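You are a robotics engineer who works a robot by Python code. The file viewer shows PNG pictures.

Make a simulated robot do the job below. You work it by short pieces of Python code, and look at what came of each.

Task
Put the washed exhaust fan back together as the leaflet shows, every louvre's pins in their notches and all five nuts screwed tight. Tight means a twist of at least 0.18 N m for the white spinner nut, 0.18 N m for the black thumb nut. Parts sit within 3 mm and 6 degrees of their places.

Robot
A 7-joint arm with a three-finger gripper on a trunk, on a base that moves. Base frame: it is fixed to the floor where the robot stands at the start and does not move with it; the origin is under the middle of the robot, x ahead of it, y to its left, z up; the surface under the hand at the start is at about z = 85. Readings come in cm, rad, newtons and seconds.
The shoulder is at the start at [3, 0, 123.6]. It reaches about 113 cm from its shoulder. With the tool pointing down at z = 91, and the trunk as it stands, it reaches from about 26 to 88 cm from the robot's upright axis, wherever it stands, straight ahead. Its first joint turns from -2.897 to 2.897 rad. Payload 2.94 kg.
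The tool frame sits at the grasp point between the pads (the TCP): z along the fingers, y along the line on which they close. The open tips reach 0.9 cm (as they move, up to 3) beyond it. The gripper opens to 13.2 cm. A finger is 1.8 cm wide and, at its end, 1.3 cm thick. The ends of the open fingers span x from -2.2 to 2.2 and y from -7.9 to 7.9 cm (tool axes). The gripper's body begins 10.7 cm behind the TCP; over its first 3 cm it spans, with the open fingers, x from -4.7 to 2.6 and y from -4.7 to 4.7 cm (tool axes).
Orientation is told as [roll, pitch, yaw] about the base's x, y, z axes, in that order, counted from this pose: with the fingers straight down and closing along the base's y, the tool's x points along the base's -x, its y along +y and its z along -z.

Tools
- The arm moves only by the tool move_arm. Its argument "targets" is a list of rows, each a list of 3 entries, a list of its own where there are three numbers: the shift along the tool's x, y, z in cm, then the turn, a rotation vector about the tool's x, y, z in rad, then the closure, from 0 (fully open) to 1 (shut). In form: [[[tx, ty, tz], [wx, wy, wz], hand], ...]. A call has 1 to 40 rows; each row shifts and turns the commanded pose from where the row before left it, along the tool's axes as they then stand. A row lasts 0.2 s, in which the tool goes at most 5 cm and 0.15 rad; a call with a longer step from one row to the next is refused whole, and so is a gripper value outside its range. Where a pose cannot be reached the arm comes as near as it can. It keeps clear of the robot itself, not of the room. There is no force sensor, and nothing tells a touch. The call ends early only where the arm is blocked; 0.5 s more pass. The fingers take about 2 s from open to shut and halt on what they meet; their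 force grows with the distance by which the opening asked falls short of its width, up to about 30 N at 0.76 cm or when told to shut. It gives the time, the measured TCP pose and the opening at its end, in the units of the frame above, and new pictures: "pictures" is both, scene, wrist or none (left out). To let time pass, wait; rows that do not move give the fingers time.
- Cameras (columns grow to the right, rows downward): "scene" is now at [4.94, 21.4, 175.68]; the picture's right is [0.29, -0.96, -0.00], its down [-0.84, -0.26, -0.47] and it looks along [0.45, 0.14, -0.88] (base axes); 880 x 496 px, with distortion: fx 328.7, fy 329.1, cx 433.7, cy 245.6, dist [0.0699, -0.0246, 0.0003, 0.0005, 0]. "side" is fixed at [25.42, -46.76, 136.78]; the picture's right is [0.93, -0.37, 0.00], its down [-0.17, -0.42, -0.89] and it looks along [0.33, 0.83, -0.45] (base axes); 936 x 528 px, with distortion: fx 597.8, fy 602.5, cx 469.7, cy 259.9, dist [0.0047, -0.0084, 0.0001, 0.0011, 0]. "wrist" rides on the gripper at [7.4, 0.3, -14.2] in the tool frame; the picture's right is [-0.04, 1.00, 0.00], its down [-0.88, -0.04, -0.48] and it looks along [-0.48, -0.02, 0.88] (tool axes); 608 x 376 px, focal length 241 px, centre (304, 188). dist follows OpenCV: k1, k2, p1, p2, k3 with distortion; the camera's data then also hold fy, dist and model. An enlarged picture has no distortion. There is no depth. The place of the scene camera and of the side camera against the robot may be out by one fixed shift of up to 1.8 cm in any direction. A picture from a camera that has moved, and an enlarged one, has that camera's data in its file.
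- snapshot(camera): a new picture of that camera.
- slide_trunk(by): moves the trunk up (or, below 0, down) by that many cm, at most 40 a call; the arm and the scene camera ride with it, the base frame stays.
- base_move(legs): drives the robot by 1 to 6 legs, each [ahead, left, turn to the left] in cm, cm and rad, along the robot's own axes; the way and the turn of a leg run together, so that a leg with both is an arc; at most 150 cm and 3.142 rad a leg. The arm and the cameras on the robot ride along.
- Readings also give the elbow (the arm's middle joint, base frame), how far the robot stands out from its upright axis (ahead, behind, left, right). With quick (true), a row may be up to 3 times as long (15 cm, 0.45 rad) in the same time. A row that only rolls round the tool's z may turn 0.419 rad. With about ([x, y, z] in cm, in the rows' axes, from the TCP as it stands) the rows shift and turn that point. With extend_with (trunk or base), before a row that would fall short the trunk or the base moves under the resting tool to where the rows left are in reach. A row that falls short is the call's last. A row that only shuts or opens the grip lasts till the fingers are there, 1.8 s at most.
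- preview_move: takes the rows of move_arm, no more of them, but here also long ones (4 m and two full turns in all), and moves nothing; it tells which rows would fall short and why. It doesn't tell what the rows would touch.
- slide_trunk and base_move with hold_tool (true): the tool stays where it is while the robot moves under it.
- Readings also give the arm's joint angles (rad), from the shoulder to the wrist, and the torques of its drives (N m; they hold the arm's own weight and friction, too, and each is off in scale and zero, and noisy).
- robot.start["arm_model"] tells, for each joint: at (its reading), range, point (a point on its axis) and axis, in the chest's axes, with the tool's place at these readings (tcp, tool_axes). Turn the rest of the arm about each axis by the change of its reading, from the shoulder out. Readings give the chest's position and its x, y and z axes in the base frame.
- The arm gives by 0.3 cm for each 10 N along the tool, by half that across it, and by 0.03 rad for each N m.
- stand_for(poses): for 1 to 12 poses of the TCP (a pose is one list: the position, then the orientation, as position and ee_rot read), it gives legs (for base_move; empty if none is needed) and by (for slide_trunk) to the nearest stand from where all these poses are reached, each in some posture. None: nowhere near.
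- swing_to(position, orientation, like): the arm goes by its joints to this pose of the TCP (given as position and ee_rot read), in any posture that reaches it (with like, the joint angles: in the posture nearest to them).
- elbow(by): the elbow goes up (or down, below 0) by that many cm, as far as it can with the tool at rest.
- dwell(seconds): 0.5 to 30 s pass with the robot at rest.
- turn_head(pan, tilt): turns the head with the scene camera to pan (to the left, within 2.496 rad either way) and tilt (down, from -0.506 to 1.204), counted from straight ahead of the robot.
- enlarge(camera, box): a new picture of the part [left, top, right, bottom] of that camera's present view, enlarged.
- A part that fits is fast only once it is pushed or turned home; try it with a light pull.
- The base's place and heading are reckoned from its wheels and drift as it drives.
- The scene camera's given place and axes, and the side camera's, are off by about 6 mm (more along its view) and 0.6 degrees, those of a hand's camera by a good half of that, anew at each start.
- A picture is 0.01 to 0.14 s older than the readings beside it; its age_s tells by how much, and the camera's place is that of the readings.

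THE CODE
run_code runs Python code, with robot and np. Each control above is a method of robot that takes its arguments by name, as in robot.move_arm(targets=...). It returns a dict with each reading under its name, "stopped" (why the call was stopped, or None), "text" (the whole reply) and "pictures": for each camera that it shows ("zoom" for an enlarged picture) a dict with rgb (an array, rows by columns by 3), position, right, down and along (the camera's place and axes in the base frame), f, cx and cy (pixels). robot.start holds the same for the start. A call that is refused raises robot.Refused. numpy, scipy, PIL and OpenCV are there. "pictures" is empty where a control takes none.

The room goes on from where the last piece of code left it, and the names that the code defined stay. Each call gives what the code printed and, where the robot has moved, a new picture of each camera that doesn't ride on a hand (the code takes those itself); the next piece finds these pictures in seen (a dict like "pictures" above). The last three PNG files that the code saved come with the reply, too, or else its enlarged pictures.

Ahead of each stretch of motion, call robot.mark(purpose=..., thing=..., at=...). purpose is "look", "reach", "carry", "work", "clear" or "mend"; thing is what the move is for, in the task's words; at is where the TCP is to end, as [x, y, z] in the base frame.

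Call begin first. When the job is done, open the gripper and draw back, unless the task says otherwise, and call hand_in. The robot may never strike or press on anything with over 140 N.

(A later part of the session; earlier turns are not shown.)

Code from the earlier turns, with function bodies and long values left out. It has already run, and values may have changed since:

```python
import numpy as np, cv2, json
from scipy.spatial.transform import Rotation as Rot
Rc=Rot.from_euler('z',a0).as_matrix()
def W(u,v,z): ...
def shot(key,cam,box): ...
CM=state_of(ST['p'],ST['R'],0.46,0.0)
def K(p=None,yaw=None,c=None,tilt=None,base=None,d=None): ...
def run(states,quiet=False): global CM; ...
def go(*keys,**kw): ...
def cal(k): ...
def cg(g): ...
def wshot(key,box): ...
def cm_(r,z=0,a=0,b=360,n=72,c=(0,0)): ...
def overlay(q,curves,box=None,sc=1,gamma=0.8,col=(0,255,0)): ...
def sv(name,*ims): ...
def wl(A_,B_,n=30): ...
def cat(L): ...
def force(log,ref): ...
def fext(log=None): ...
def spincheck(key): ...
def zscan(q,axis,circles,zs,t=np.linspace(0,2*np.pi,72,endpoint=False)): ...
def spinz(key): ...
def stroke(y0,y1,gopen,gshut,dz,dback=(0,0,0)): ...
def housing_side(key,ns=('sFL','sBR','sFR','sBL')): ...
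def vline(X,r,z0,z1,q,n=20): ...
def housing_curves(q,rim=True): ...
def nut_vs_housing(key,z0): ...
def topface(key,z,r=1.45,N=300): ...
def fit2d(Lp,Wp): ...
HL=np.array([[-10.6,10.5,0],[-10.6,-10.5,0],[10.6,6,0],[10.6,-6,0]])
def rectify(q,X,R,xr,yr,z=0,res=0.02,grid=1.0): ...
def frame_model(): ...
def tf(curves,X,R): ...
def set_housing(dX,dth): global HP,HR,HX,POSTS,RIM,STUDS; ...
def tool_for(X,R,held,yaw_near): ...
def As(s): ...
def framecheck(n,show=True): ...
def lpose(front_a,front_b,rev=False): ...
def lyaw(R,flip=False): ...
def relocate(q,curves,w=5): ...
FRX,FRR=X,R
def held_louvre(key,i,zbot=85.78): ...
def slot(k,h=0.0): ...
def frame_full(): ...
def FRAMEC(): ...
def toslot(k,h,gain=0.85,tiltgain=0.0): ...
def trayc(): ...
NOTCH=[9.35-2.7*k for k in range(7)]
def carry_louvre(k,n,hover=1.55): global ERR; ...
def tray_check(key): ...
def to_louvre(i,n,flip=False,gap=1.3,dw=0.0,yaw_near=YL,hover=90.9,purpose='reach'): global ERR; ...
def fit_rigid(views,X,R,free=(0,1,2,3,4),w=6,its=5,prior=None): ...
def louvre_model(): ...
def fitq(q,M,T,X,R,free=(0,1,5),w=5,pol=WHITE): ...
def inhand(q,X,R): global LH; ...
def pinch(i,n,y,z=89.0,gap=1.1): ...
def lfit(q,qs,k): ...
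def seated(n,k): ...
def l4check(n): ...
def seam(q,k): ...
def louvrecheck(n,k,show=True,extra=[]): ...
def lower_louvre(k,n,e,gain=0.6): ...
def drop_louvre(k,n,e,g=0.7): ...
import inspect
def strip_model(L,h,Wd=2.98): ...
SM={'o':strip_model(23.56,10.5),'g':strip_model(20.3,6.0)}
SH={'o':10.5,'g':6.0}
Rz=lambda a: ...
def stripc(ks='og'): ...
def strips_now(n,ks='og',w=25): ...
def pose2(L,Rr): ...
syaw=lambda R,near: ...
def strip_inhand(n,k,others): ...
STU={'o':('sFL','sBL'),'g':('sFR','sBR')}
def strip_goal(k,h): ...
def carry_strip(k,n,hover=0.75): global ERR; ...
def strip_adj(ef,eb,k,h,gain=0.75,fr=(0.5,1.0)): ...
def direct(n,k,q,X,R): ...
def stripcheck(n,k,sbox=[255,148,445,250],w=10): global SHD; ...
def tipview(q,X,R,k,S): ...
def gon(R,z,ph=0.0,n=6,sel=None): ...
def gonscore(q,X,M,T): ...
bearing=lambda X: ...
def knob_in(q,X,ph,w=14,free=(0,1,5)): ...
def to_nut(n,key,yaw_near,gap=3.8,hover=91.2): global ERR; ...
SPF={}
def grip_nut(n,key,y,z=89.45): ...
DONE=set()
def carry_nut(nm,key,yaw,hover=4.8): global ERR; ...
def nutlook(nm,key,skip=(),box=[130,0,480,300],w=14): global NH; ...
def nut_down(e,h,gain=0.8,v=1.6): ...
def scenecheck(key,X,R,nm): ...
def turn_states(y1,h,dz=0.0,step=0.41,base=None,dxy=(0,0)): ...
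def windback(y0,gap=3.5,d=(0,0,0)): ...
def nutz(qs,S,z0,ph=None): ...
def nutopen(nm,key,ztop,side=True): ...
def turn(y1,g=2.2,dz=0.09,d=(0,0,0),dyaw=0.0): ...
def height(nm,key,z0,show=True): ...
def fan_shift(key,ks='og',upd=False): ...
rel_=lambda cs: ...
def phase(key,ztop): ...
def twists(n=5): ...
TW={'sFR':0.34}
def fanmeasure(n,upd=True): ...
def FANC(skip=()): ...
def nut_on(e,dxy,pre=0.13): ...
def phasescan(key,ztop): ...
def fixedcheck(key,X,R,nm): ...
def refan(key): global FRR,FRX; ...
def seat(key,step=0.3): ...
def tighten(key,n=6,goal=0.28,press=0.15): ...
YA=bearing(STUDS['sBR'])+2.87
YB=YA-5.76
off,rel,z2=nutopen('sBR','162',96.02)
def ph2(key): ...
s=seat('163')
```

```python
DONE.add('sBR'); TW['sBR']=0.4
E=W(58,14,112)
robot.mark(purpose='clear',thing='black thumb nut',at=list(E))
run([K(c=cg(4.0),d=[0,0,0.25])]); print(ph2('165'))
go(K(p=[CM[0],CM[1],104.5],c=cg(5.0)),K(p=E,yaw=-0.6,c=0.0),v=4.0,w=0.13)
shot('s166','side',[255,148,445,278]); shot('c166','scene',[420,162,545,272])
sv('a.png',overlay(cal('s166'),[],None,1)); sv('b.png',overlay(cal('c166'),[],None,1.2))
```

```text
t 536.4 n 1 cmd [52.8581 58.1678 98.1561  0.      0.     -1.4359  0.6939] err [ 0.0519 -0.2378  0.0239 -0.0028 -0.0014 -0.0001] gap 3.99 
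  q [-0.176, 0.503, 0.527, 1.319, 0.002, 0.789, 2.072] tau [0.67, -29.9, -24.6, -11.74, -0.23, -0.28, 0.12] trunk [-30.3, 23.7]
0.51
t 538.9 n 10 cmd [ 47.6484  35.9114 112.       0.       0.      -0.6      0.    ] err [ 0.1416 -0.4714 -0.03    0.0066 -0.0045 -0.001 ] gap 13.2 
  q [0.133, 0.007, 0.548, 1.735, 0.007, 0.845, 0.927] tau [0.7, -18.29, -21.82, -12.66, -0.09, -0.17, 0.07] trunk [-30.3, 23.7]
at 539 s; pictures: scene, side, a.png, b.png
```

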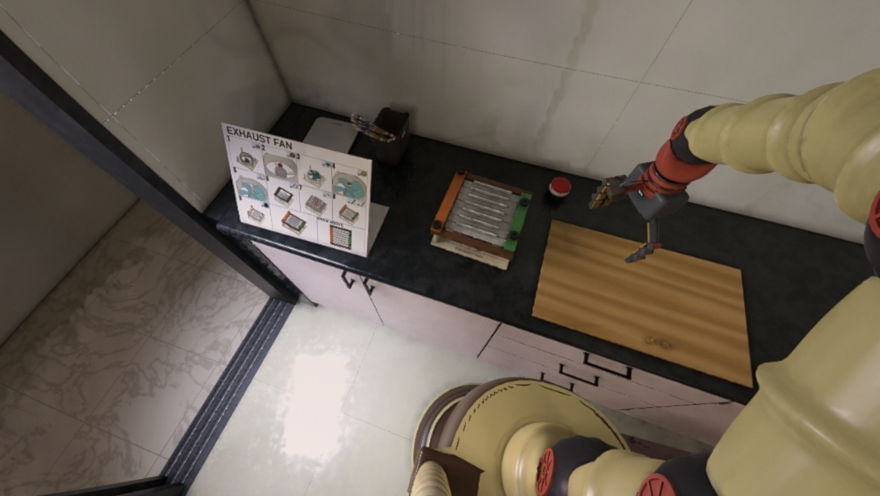

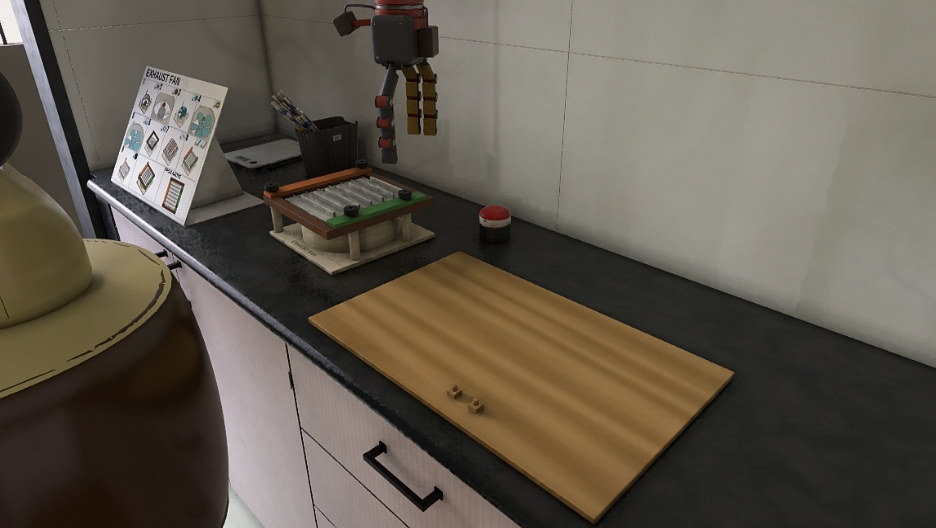

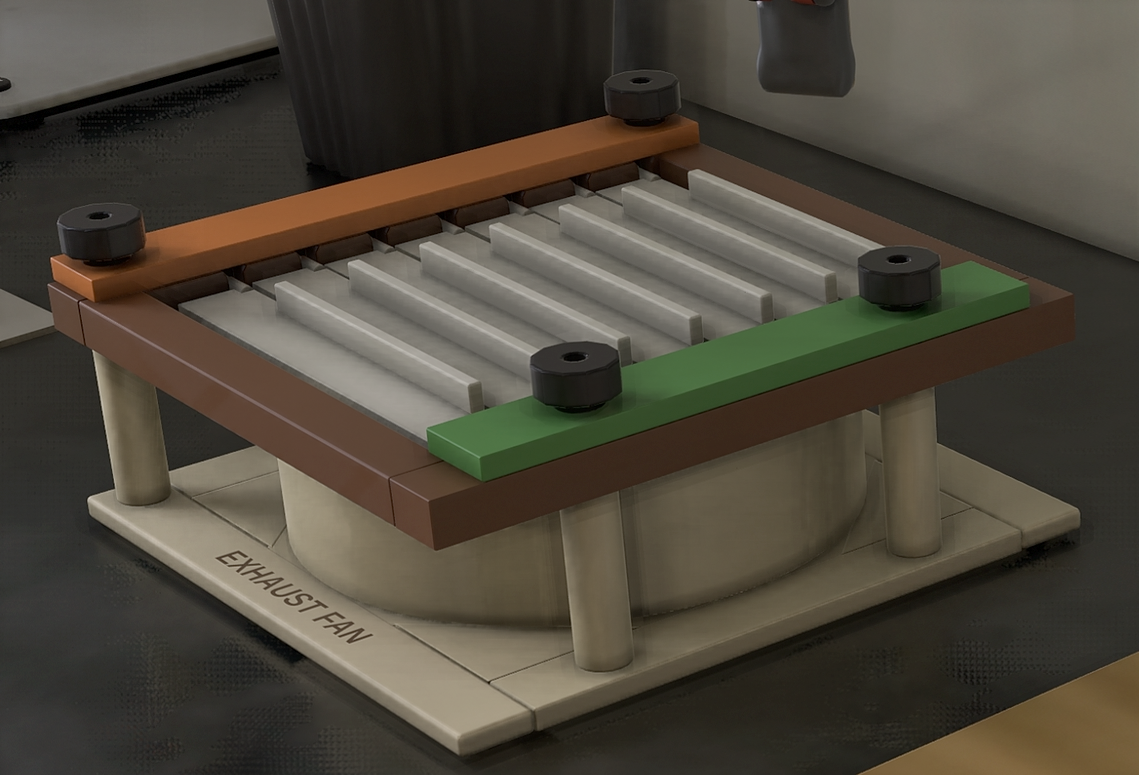

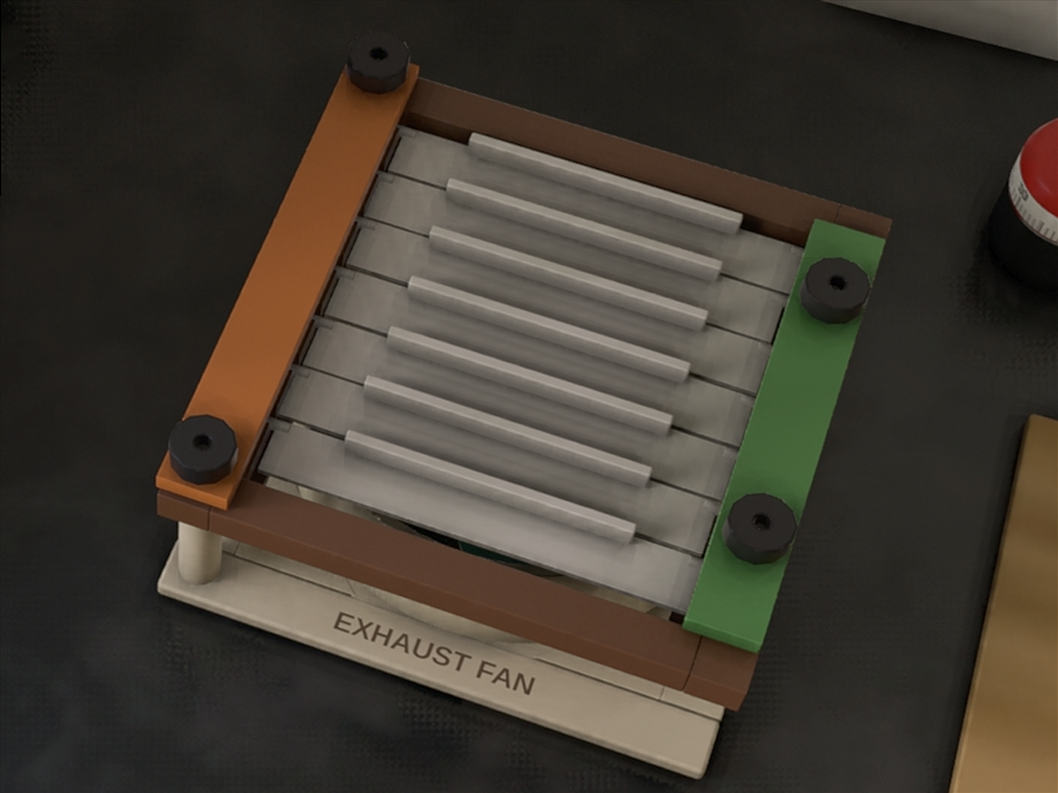

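```python
qs=cal('s166'); qc=cal('c166'); refan('s166')
NX={}
for nm in STUDS:
    S=STUDS[nm]; X,R,st,_=fit_rigid([(v,*cm_(0.34,0,n=36),1,0) for v in (qs,qc)],np.r_[S[:2],96.01],np.eye(3),free=(0,1,2),w=3); NX[nm]=X
    print(nm,'top z (side)',round(nutz(qs,S,96.01)[1],2),'hole - stud',((X-S)@Rc).round(2),st)
for k in 'og':
    X,R,st,_=fit_rigid([(v,*cat(SM[k][:4]),1,0) for v in (qs,qc)],*SPF[k],free=(0,1,2,4,5),w=4)
    print(k,st,'z',round(X[2],3),[((X+R@[s*SH[k],0,0]-STUDS[nm])@Rc)[:2].round(2) for s,nm in zip((1,-1),STU[k])])
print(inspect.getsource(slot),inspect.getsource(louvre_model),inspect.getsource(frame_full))
shot('c166l','scene',[300,195,372,258]); sv('a.png',overlay(cal('c166l'),[],None,1))
sv('b.png',rectify(qc,FRX,FRR,(-13,13),(-13,13),z=0.45,res=0.028))
```

```text
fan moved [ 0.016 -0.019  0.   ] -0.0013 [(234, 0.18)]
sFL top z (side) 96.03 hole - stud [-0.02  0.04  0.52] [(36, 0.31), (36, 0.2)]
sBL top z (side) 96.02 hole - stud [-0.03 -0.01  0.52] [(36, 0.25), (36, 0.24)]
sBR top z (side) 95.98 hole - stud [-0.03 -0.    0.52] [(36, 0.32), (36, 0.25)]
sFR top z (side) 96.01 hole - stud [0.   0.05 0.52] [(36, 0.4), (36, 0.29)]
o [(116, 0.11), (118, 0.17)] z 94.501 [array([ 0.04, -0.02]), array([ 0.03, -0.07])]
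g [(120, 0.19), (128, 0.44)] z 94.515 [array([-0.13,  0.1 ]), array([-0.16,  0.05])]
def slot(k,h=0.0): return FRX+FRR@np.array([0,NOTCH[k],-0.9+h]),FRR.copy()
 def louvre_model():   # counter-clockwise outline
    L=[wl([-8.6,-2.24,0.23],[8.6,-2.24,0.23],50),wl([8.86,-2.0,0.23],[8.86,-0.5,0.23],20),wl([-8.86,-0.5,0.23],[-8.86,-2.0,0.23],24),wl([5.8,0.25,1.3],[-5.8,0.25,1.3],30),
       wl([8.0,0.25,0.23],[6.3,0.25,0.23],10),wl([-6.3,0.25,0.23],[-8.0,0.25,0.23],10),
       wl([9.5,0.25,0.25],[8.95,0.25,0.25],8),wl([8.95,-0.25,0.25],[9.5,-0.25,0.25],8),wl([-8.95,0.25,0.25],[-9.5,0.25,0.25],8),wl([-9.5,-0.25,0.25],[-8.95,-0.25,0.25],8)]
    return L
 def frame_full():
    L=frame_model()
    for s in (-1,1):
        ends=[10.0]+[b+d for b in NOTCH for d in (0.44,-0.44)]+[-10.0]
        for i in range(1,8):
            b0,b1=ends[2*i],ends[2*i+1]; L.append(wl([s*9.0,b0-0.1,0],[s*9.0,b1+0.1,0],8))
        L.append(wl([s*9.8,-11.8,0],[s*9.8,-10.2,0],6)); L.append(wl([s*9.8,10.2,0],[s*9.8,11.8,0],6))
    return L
at 539 s; pictures: a.png, b.png
```

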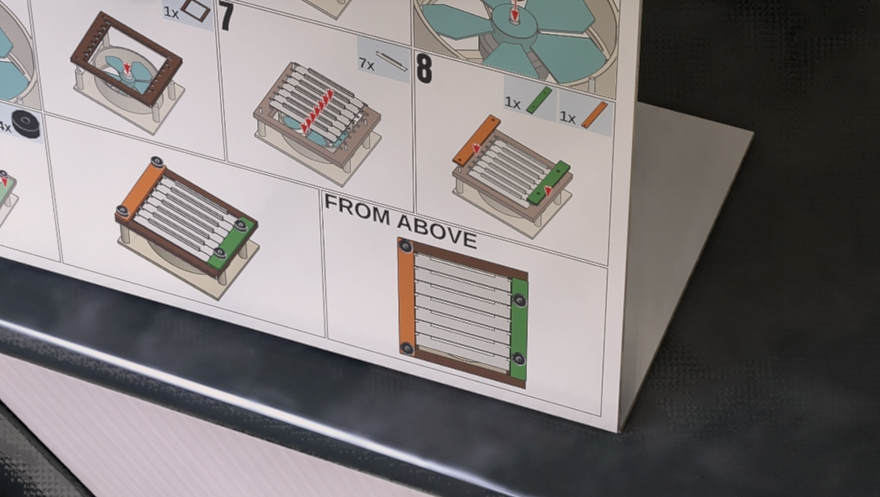

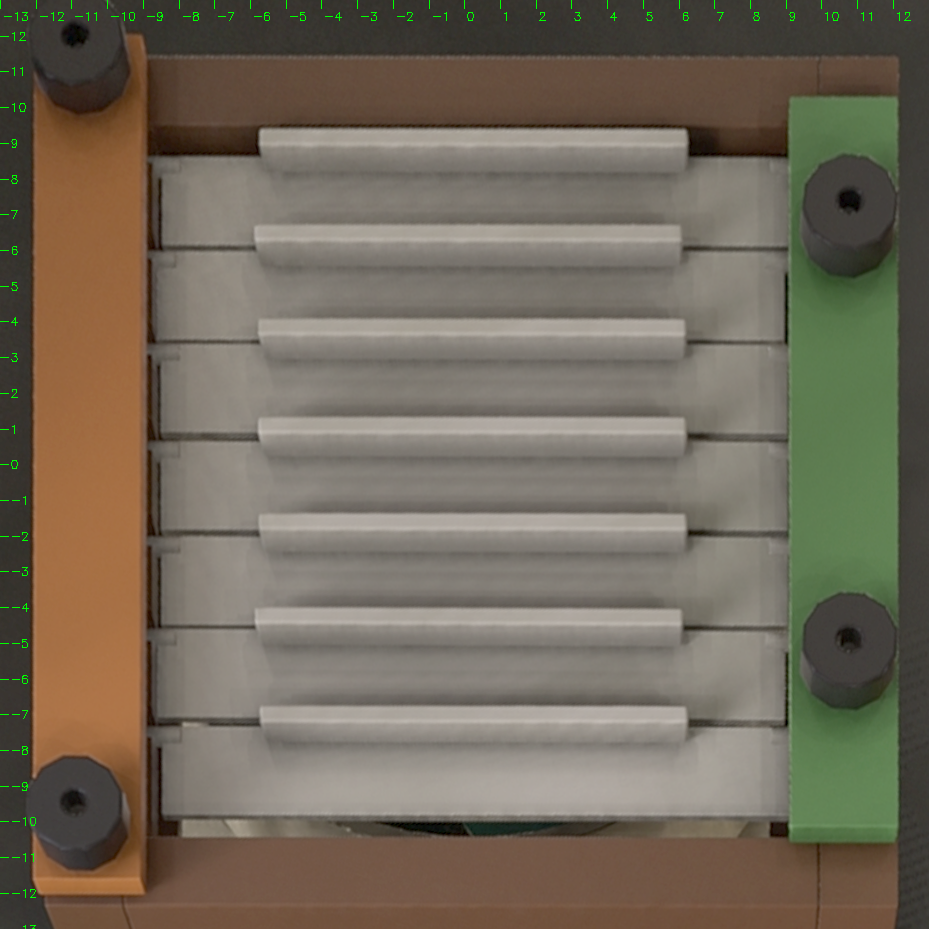

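```python
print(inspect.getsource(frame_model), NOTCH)
Xs,Rs_,th,e_=fit2d(HL,[NX[n] for n in ('sBL','sFL','sBR','sFR')]); print('nut pattern',Xs,th,e_)
Xs2,Rs2,th2,e2=fit2d(HL,[STUDS[n] for n in ('sBL','sFL','sBR','sFR')]); print('stud pattern',Xs2,th2)
print('FRX - pattern (a,b)',((FRX-Xs)@FRR)[:2],((FRX-Xs2)@FRR)[:2])
def ribm():
    return cat([wl([-5.7,0.25,1.35],[5.7,0.25,1.35],30),wl([6,-0.2,1.35],[6,0.2,1.35],10),wl([-6,-0.2,1.35],[-6,0.2,1.35],10),wl([-6,-0.25,0.5],[-6,-0.25,1.2],8),wl([6,-0.25,0.7],[6,-0.25,1.2],8)])
ims=[]
for k in range(7):
    S,SR=slot(k); X,R,st,dat=fit_rigid([(qc,*ribm(),1,0)],S+SR@[0.15,0,0],SR,free=(0,1,5),w=4); print(k,'scene: rib - slot',((X-S)@SR).round(2),st)
curves=[ribm()[0]@slot(k)[1].T+slot(k)[0] for k in range(7)]+[c[0] for c in tf(frame_model(),FRX,FRR)]
sv('a.png',overlay(qs,curves,(30,100,1100,560),1.3)); sv('b.png',overlay(qc,curves,(110,20,770,600),1.7))
```

```text
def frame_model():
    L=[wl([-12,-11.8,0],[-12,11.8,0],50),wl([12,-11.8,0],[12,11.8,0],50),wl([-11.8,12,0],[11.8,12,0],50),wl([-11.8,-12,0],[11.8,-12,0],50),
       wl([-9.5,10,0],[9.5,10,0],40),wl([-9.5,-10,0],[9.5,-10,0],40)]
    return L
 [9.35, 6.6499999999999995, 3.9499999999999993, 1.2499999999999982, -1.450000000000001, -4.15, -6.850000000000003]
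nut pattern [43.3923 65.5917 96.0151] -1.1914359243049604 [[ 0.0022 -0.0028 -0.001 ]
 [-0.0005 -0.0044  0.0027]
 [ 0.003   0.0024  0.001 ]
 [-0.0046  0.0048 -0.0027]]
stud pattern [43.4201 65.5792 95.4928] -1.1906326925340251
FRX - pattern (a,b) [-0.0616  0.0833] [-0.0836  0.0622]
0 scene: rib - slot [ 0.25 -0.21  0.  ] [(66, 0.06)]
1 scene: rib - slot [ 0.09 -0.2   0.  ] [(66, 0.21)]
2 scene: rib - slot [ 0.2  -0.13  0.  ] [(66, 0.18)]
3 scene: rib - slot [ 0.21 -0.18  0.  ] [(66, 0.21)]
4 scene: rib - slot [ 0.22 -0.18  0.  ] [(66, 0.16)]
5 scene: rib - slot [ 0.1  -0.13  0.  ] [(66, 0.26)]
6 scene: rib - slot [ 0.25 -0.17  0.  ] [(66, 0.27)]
at 539 s; pictures: a.png, b.png
```

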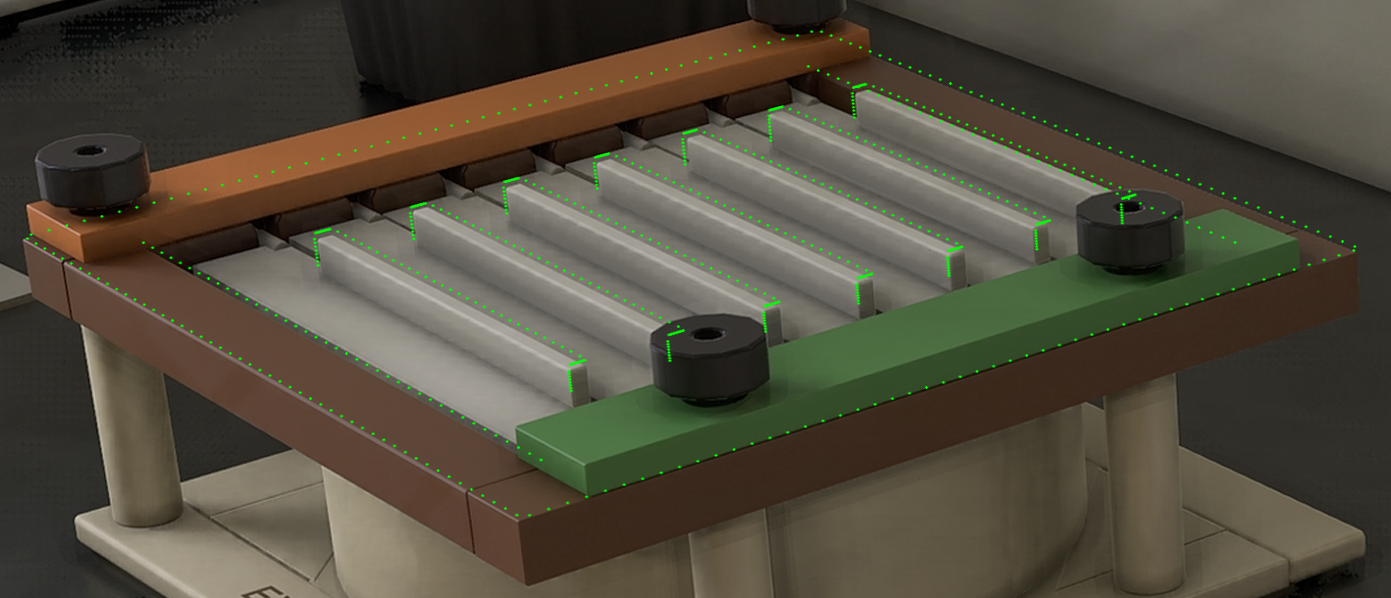

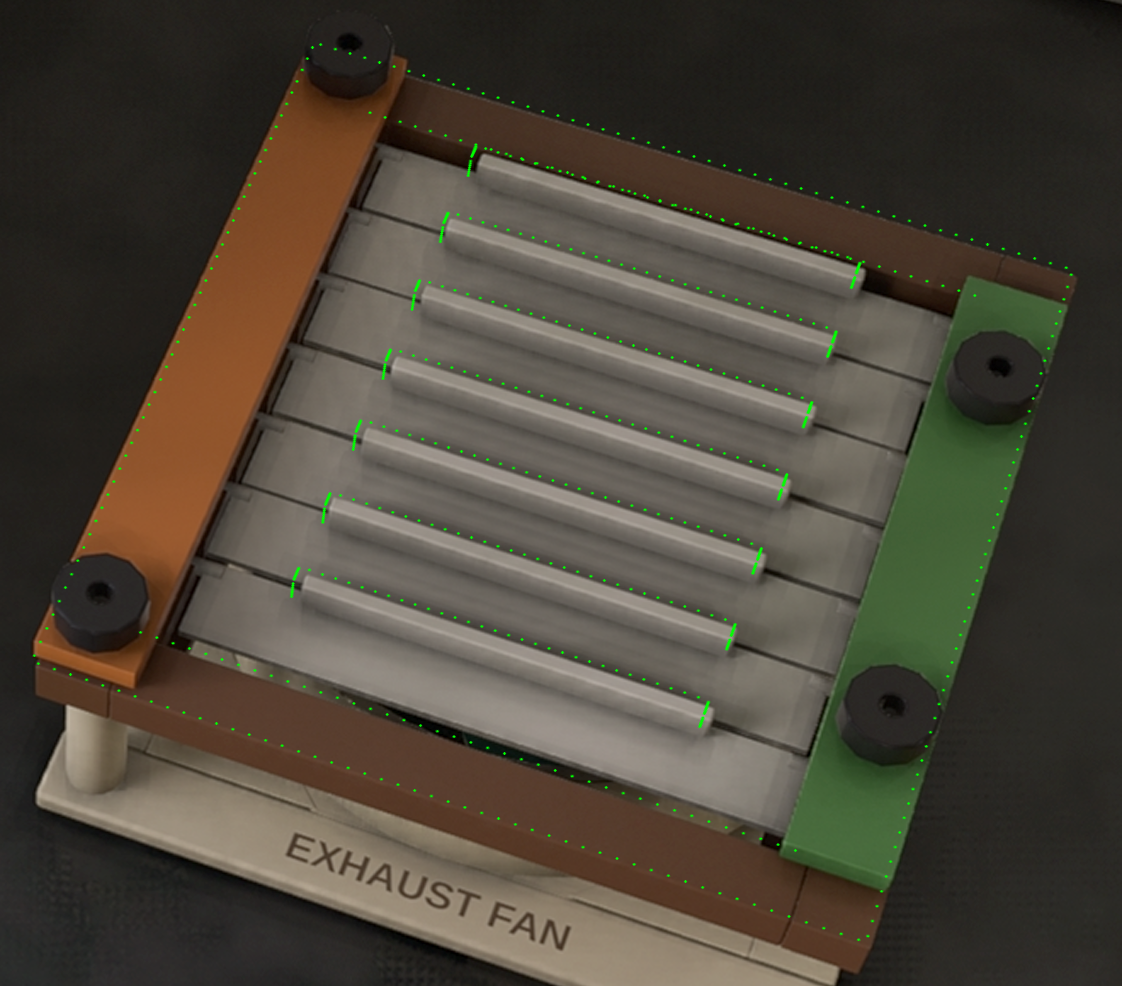

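```python
Mf=cat([wl([12,-11.8,0],[12,-10.5,0],8),wl([12,10.4,0],[12,11.8,0],8),wl([-8.5,12,0],[11.8,12,0],50),wl([-8.5,-10,0],[8.5,-10,0],40),wl([12,-11.8,-1.7],[12,11.8,-1.7],40),wl([-11.8,-12,-1.7],[11.8,-12,-1.7],40),wl([-12,-12,-1.5],[-12,-12,-0.2],10),wl([12,12,-1.5],[12,12,-0.2],10)])
Mc=cat([wl([12,-11.8,0],[12,-10.5,0],12),wl([12,10.6,0],[12,11.8,0],12),wl([-8.5,12,0],[11.8,12,0],50),wl([-8.5,-10,0],[8.5,-10,0],40),wl([-11.8,-12,-1.7],[11.8,-12,-1.7],40),wl([-12,-12,-1.5],[-12,-12,-0.2],10)])
Xf,Rf,st,dat=fit_rigid([(qs,*Mf,1,0),(qc,*Mc,1,0)],FRX+FRR@[0.08,-0.15,0],FRR,free=(0,1,2,5),w=5)
C=(Xs+Xs2)/2; print(st,'frame - studs (a,b)',((Xf-C)@Rf)[:2].round(2),'z',Xf[2].round(3),'yaw',np.arctan2(Rf[1,0],Rf[0,0])-(th+th2)/2)
h=1.3
Rm_c=cat([wl([-5.7,0.25,h],[5.7,0.25,h],30),wl([6,-0.15,h],[6,0.15,h],10),wl([-6,-0.15,h],[-6,0.15,h],10)])
Rm_s=cat([wl([-5.7,0.25,h],[5.7,0.25,h],30),wl([-6,-0.15,h],[-6,0.15,h],10),wl([-6,-0.25,0.5],[-6,-0.25,1.15],12)])
cur=[]
for k in range(7):
    S=Xf+Rf@[0,NOTCH[k],-0.9]; X,R,st,dat=fit_rigid([(qc,*Rm_c,1,0),(qs,*Rm_s,1,0)],S+Rf@[0.05,0,0],Rf,free=(0,1,2,5),w=4)
    print(k,'vs frame',((X-S)@Rf).round(2),'vs studs',((X-(np.r_[C[:2],93.7]+Rf@[0,NOTCH[k],-0.9]))@Rf).round(2),'yaw',round(Rot.from_matrix(R@Rf.T).as_rotvec()[2],3),st); cur.append(Rm_s[0]@R.T+X)
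sv('a.png',overlay(qs,cur+[Mf[0]@Rf.T+Xf],(30,100,1100,560),1.3))
```

```text
[(149, 0.3), (164, 0.73)] frame - studs (a,b) [ 0.11 -0.05] z 93.838 yaw 0.0002567553294818836
0 vs frame [ 0.06 -0.02 -0.18] vs studs [ 0.17 -0.06 -0.04] yaw -0.005 [(50, 0.11), (52, 0.2)]
1 vs frame [-0.09  0.   -0.18] vs studs [ 0.01 -0.04 -0.04] yaw -0.002 [(50, 0.23), (52, 0.16)]
2 vs frame [ 0.02  0.05 -0.17] vs studs [ 0.13  0.01 -0.04] yaw -0.0 [(50, 0.13), (52, 0.09)]
3 vs frame [ 0.02  0.02 -0.19] vs studs [ 0.13 -0.03 -0.05] yaw -0.003 [(50, 0.2), (52, 0.34)]
4 vs frame [ 0.04  0.01 -0.18] vs studs [ 0.15 -0.04 -0.04] yaw -0.003 [(50, 0.2), (52, 0.3)]
5 vs frame [-0.07  0.04 -0.17] vs studs [ 0.03 -0.01 -0.03] yaw -0.003 [(50, 0.1), (50, 0.1)]
6 vs frame [ 0.08 -0.   -0.18] vs studs [ 0.18 -0.05 -0.04] yaw -0.002 [(50, 0.15), (52, 0.2)]
at 539 s; pictures: a.png
```

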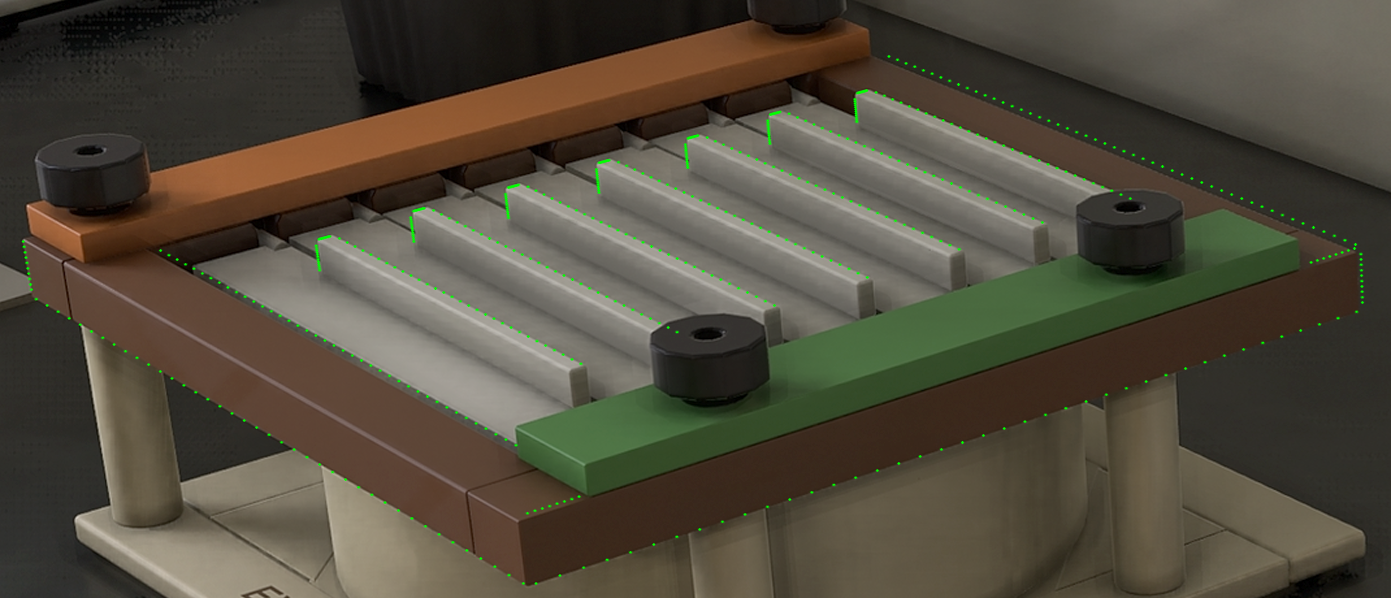

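Request:
hand_in()

```text
Handed in.
```

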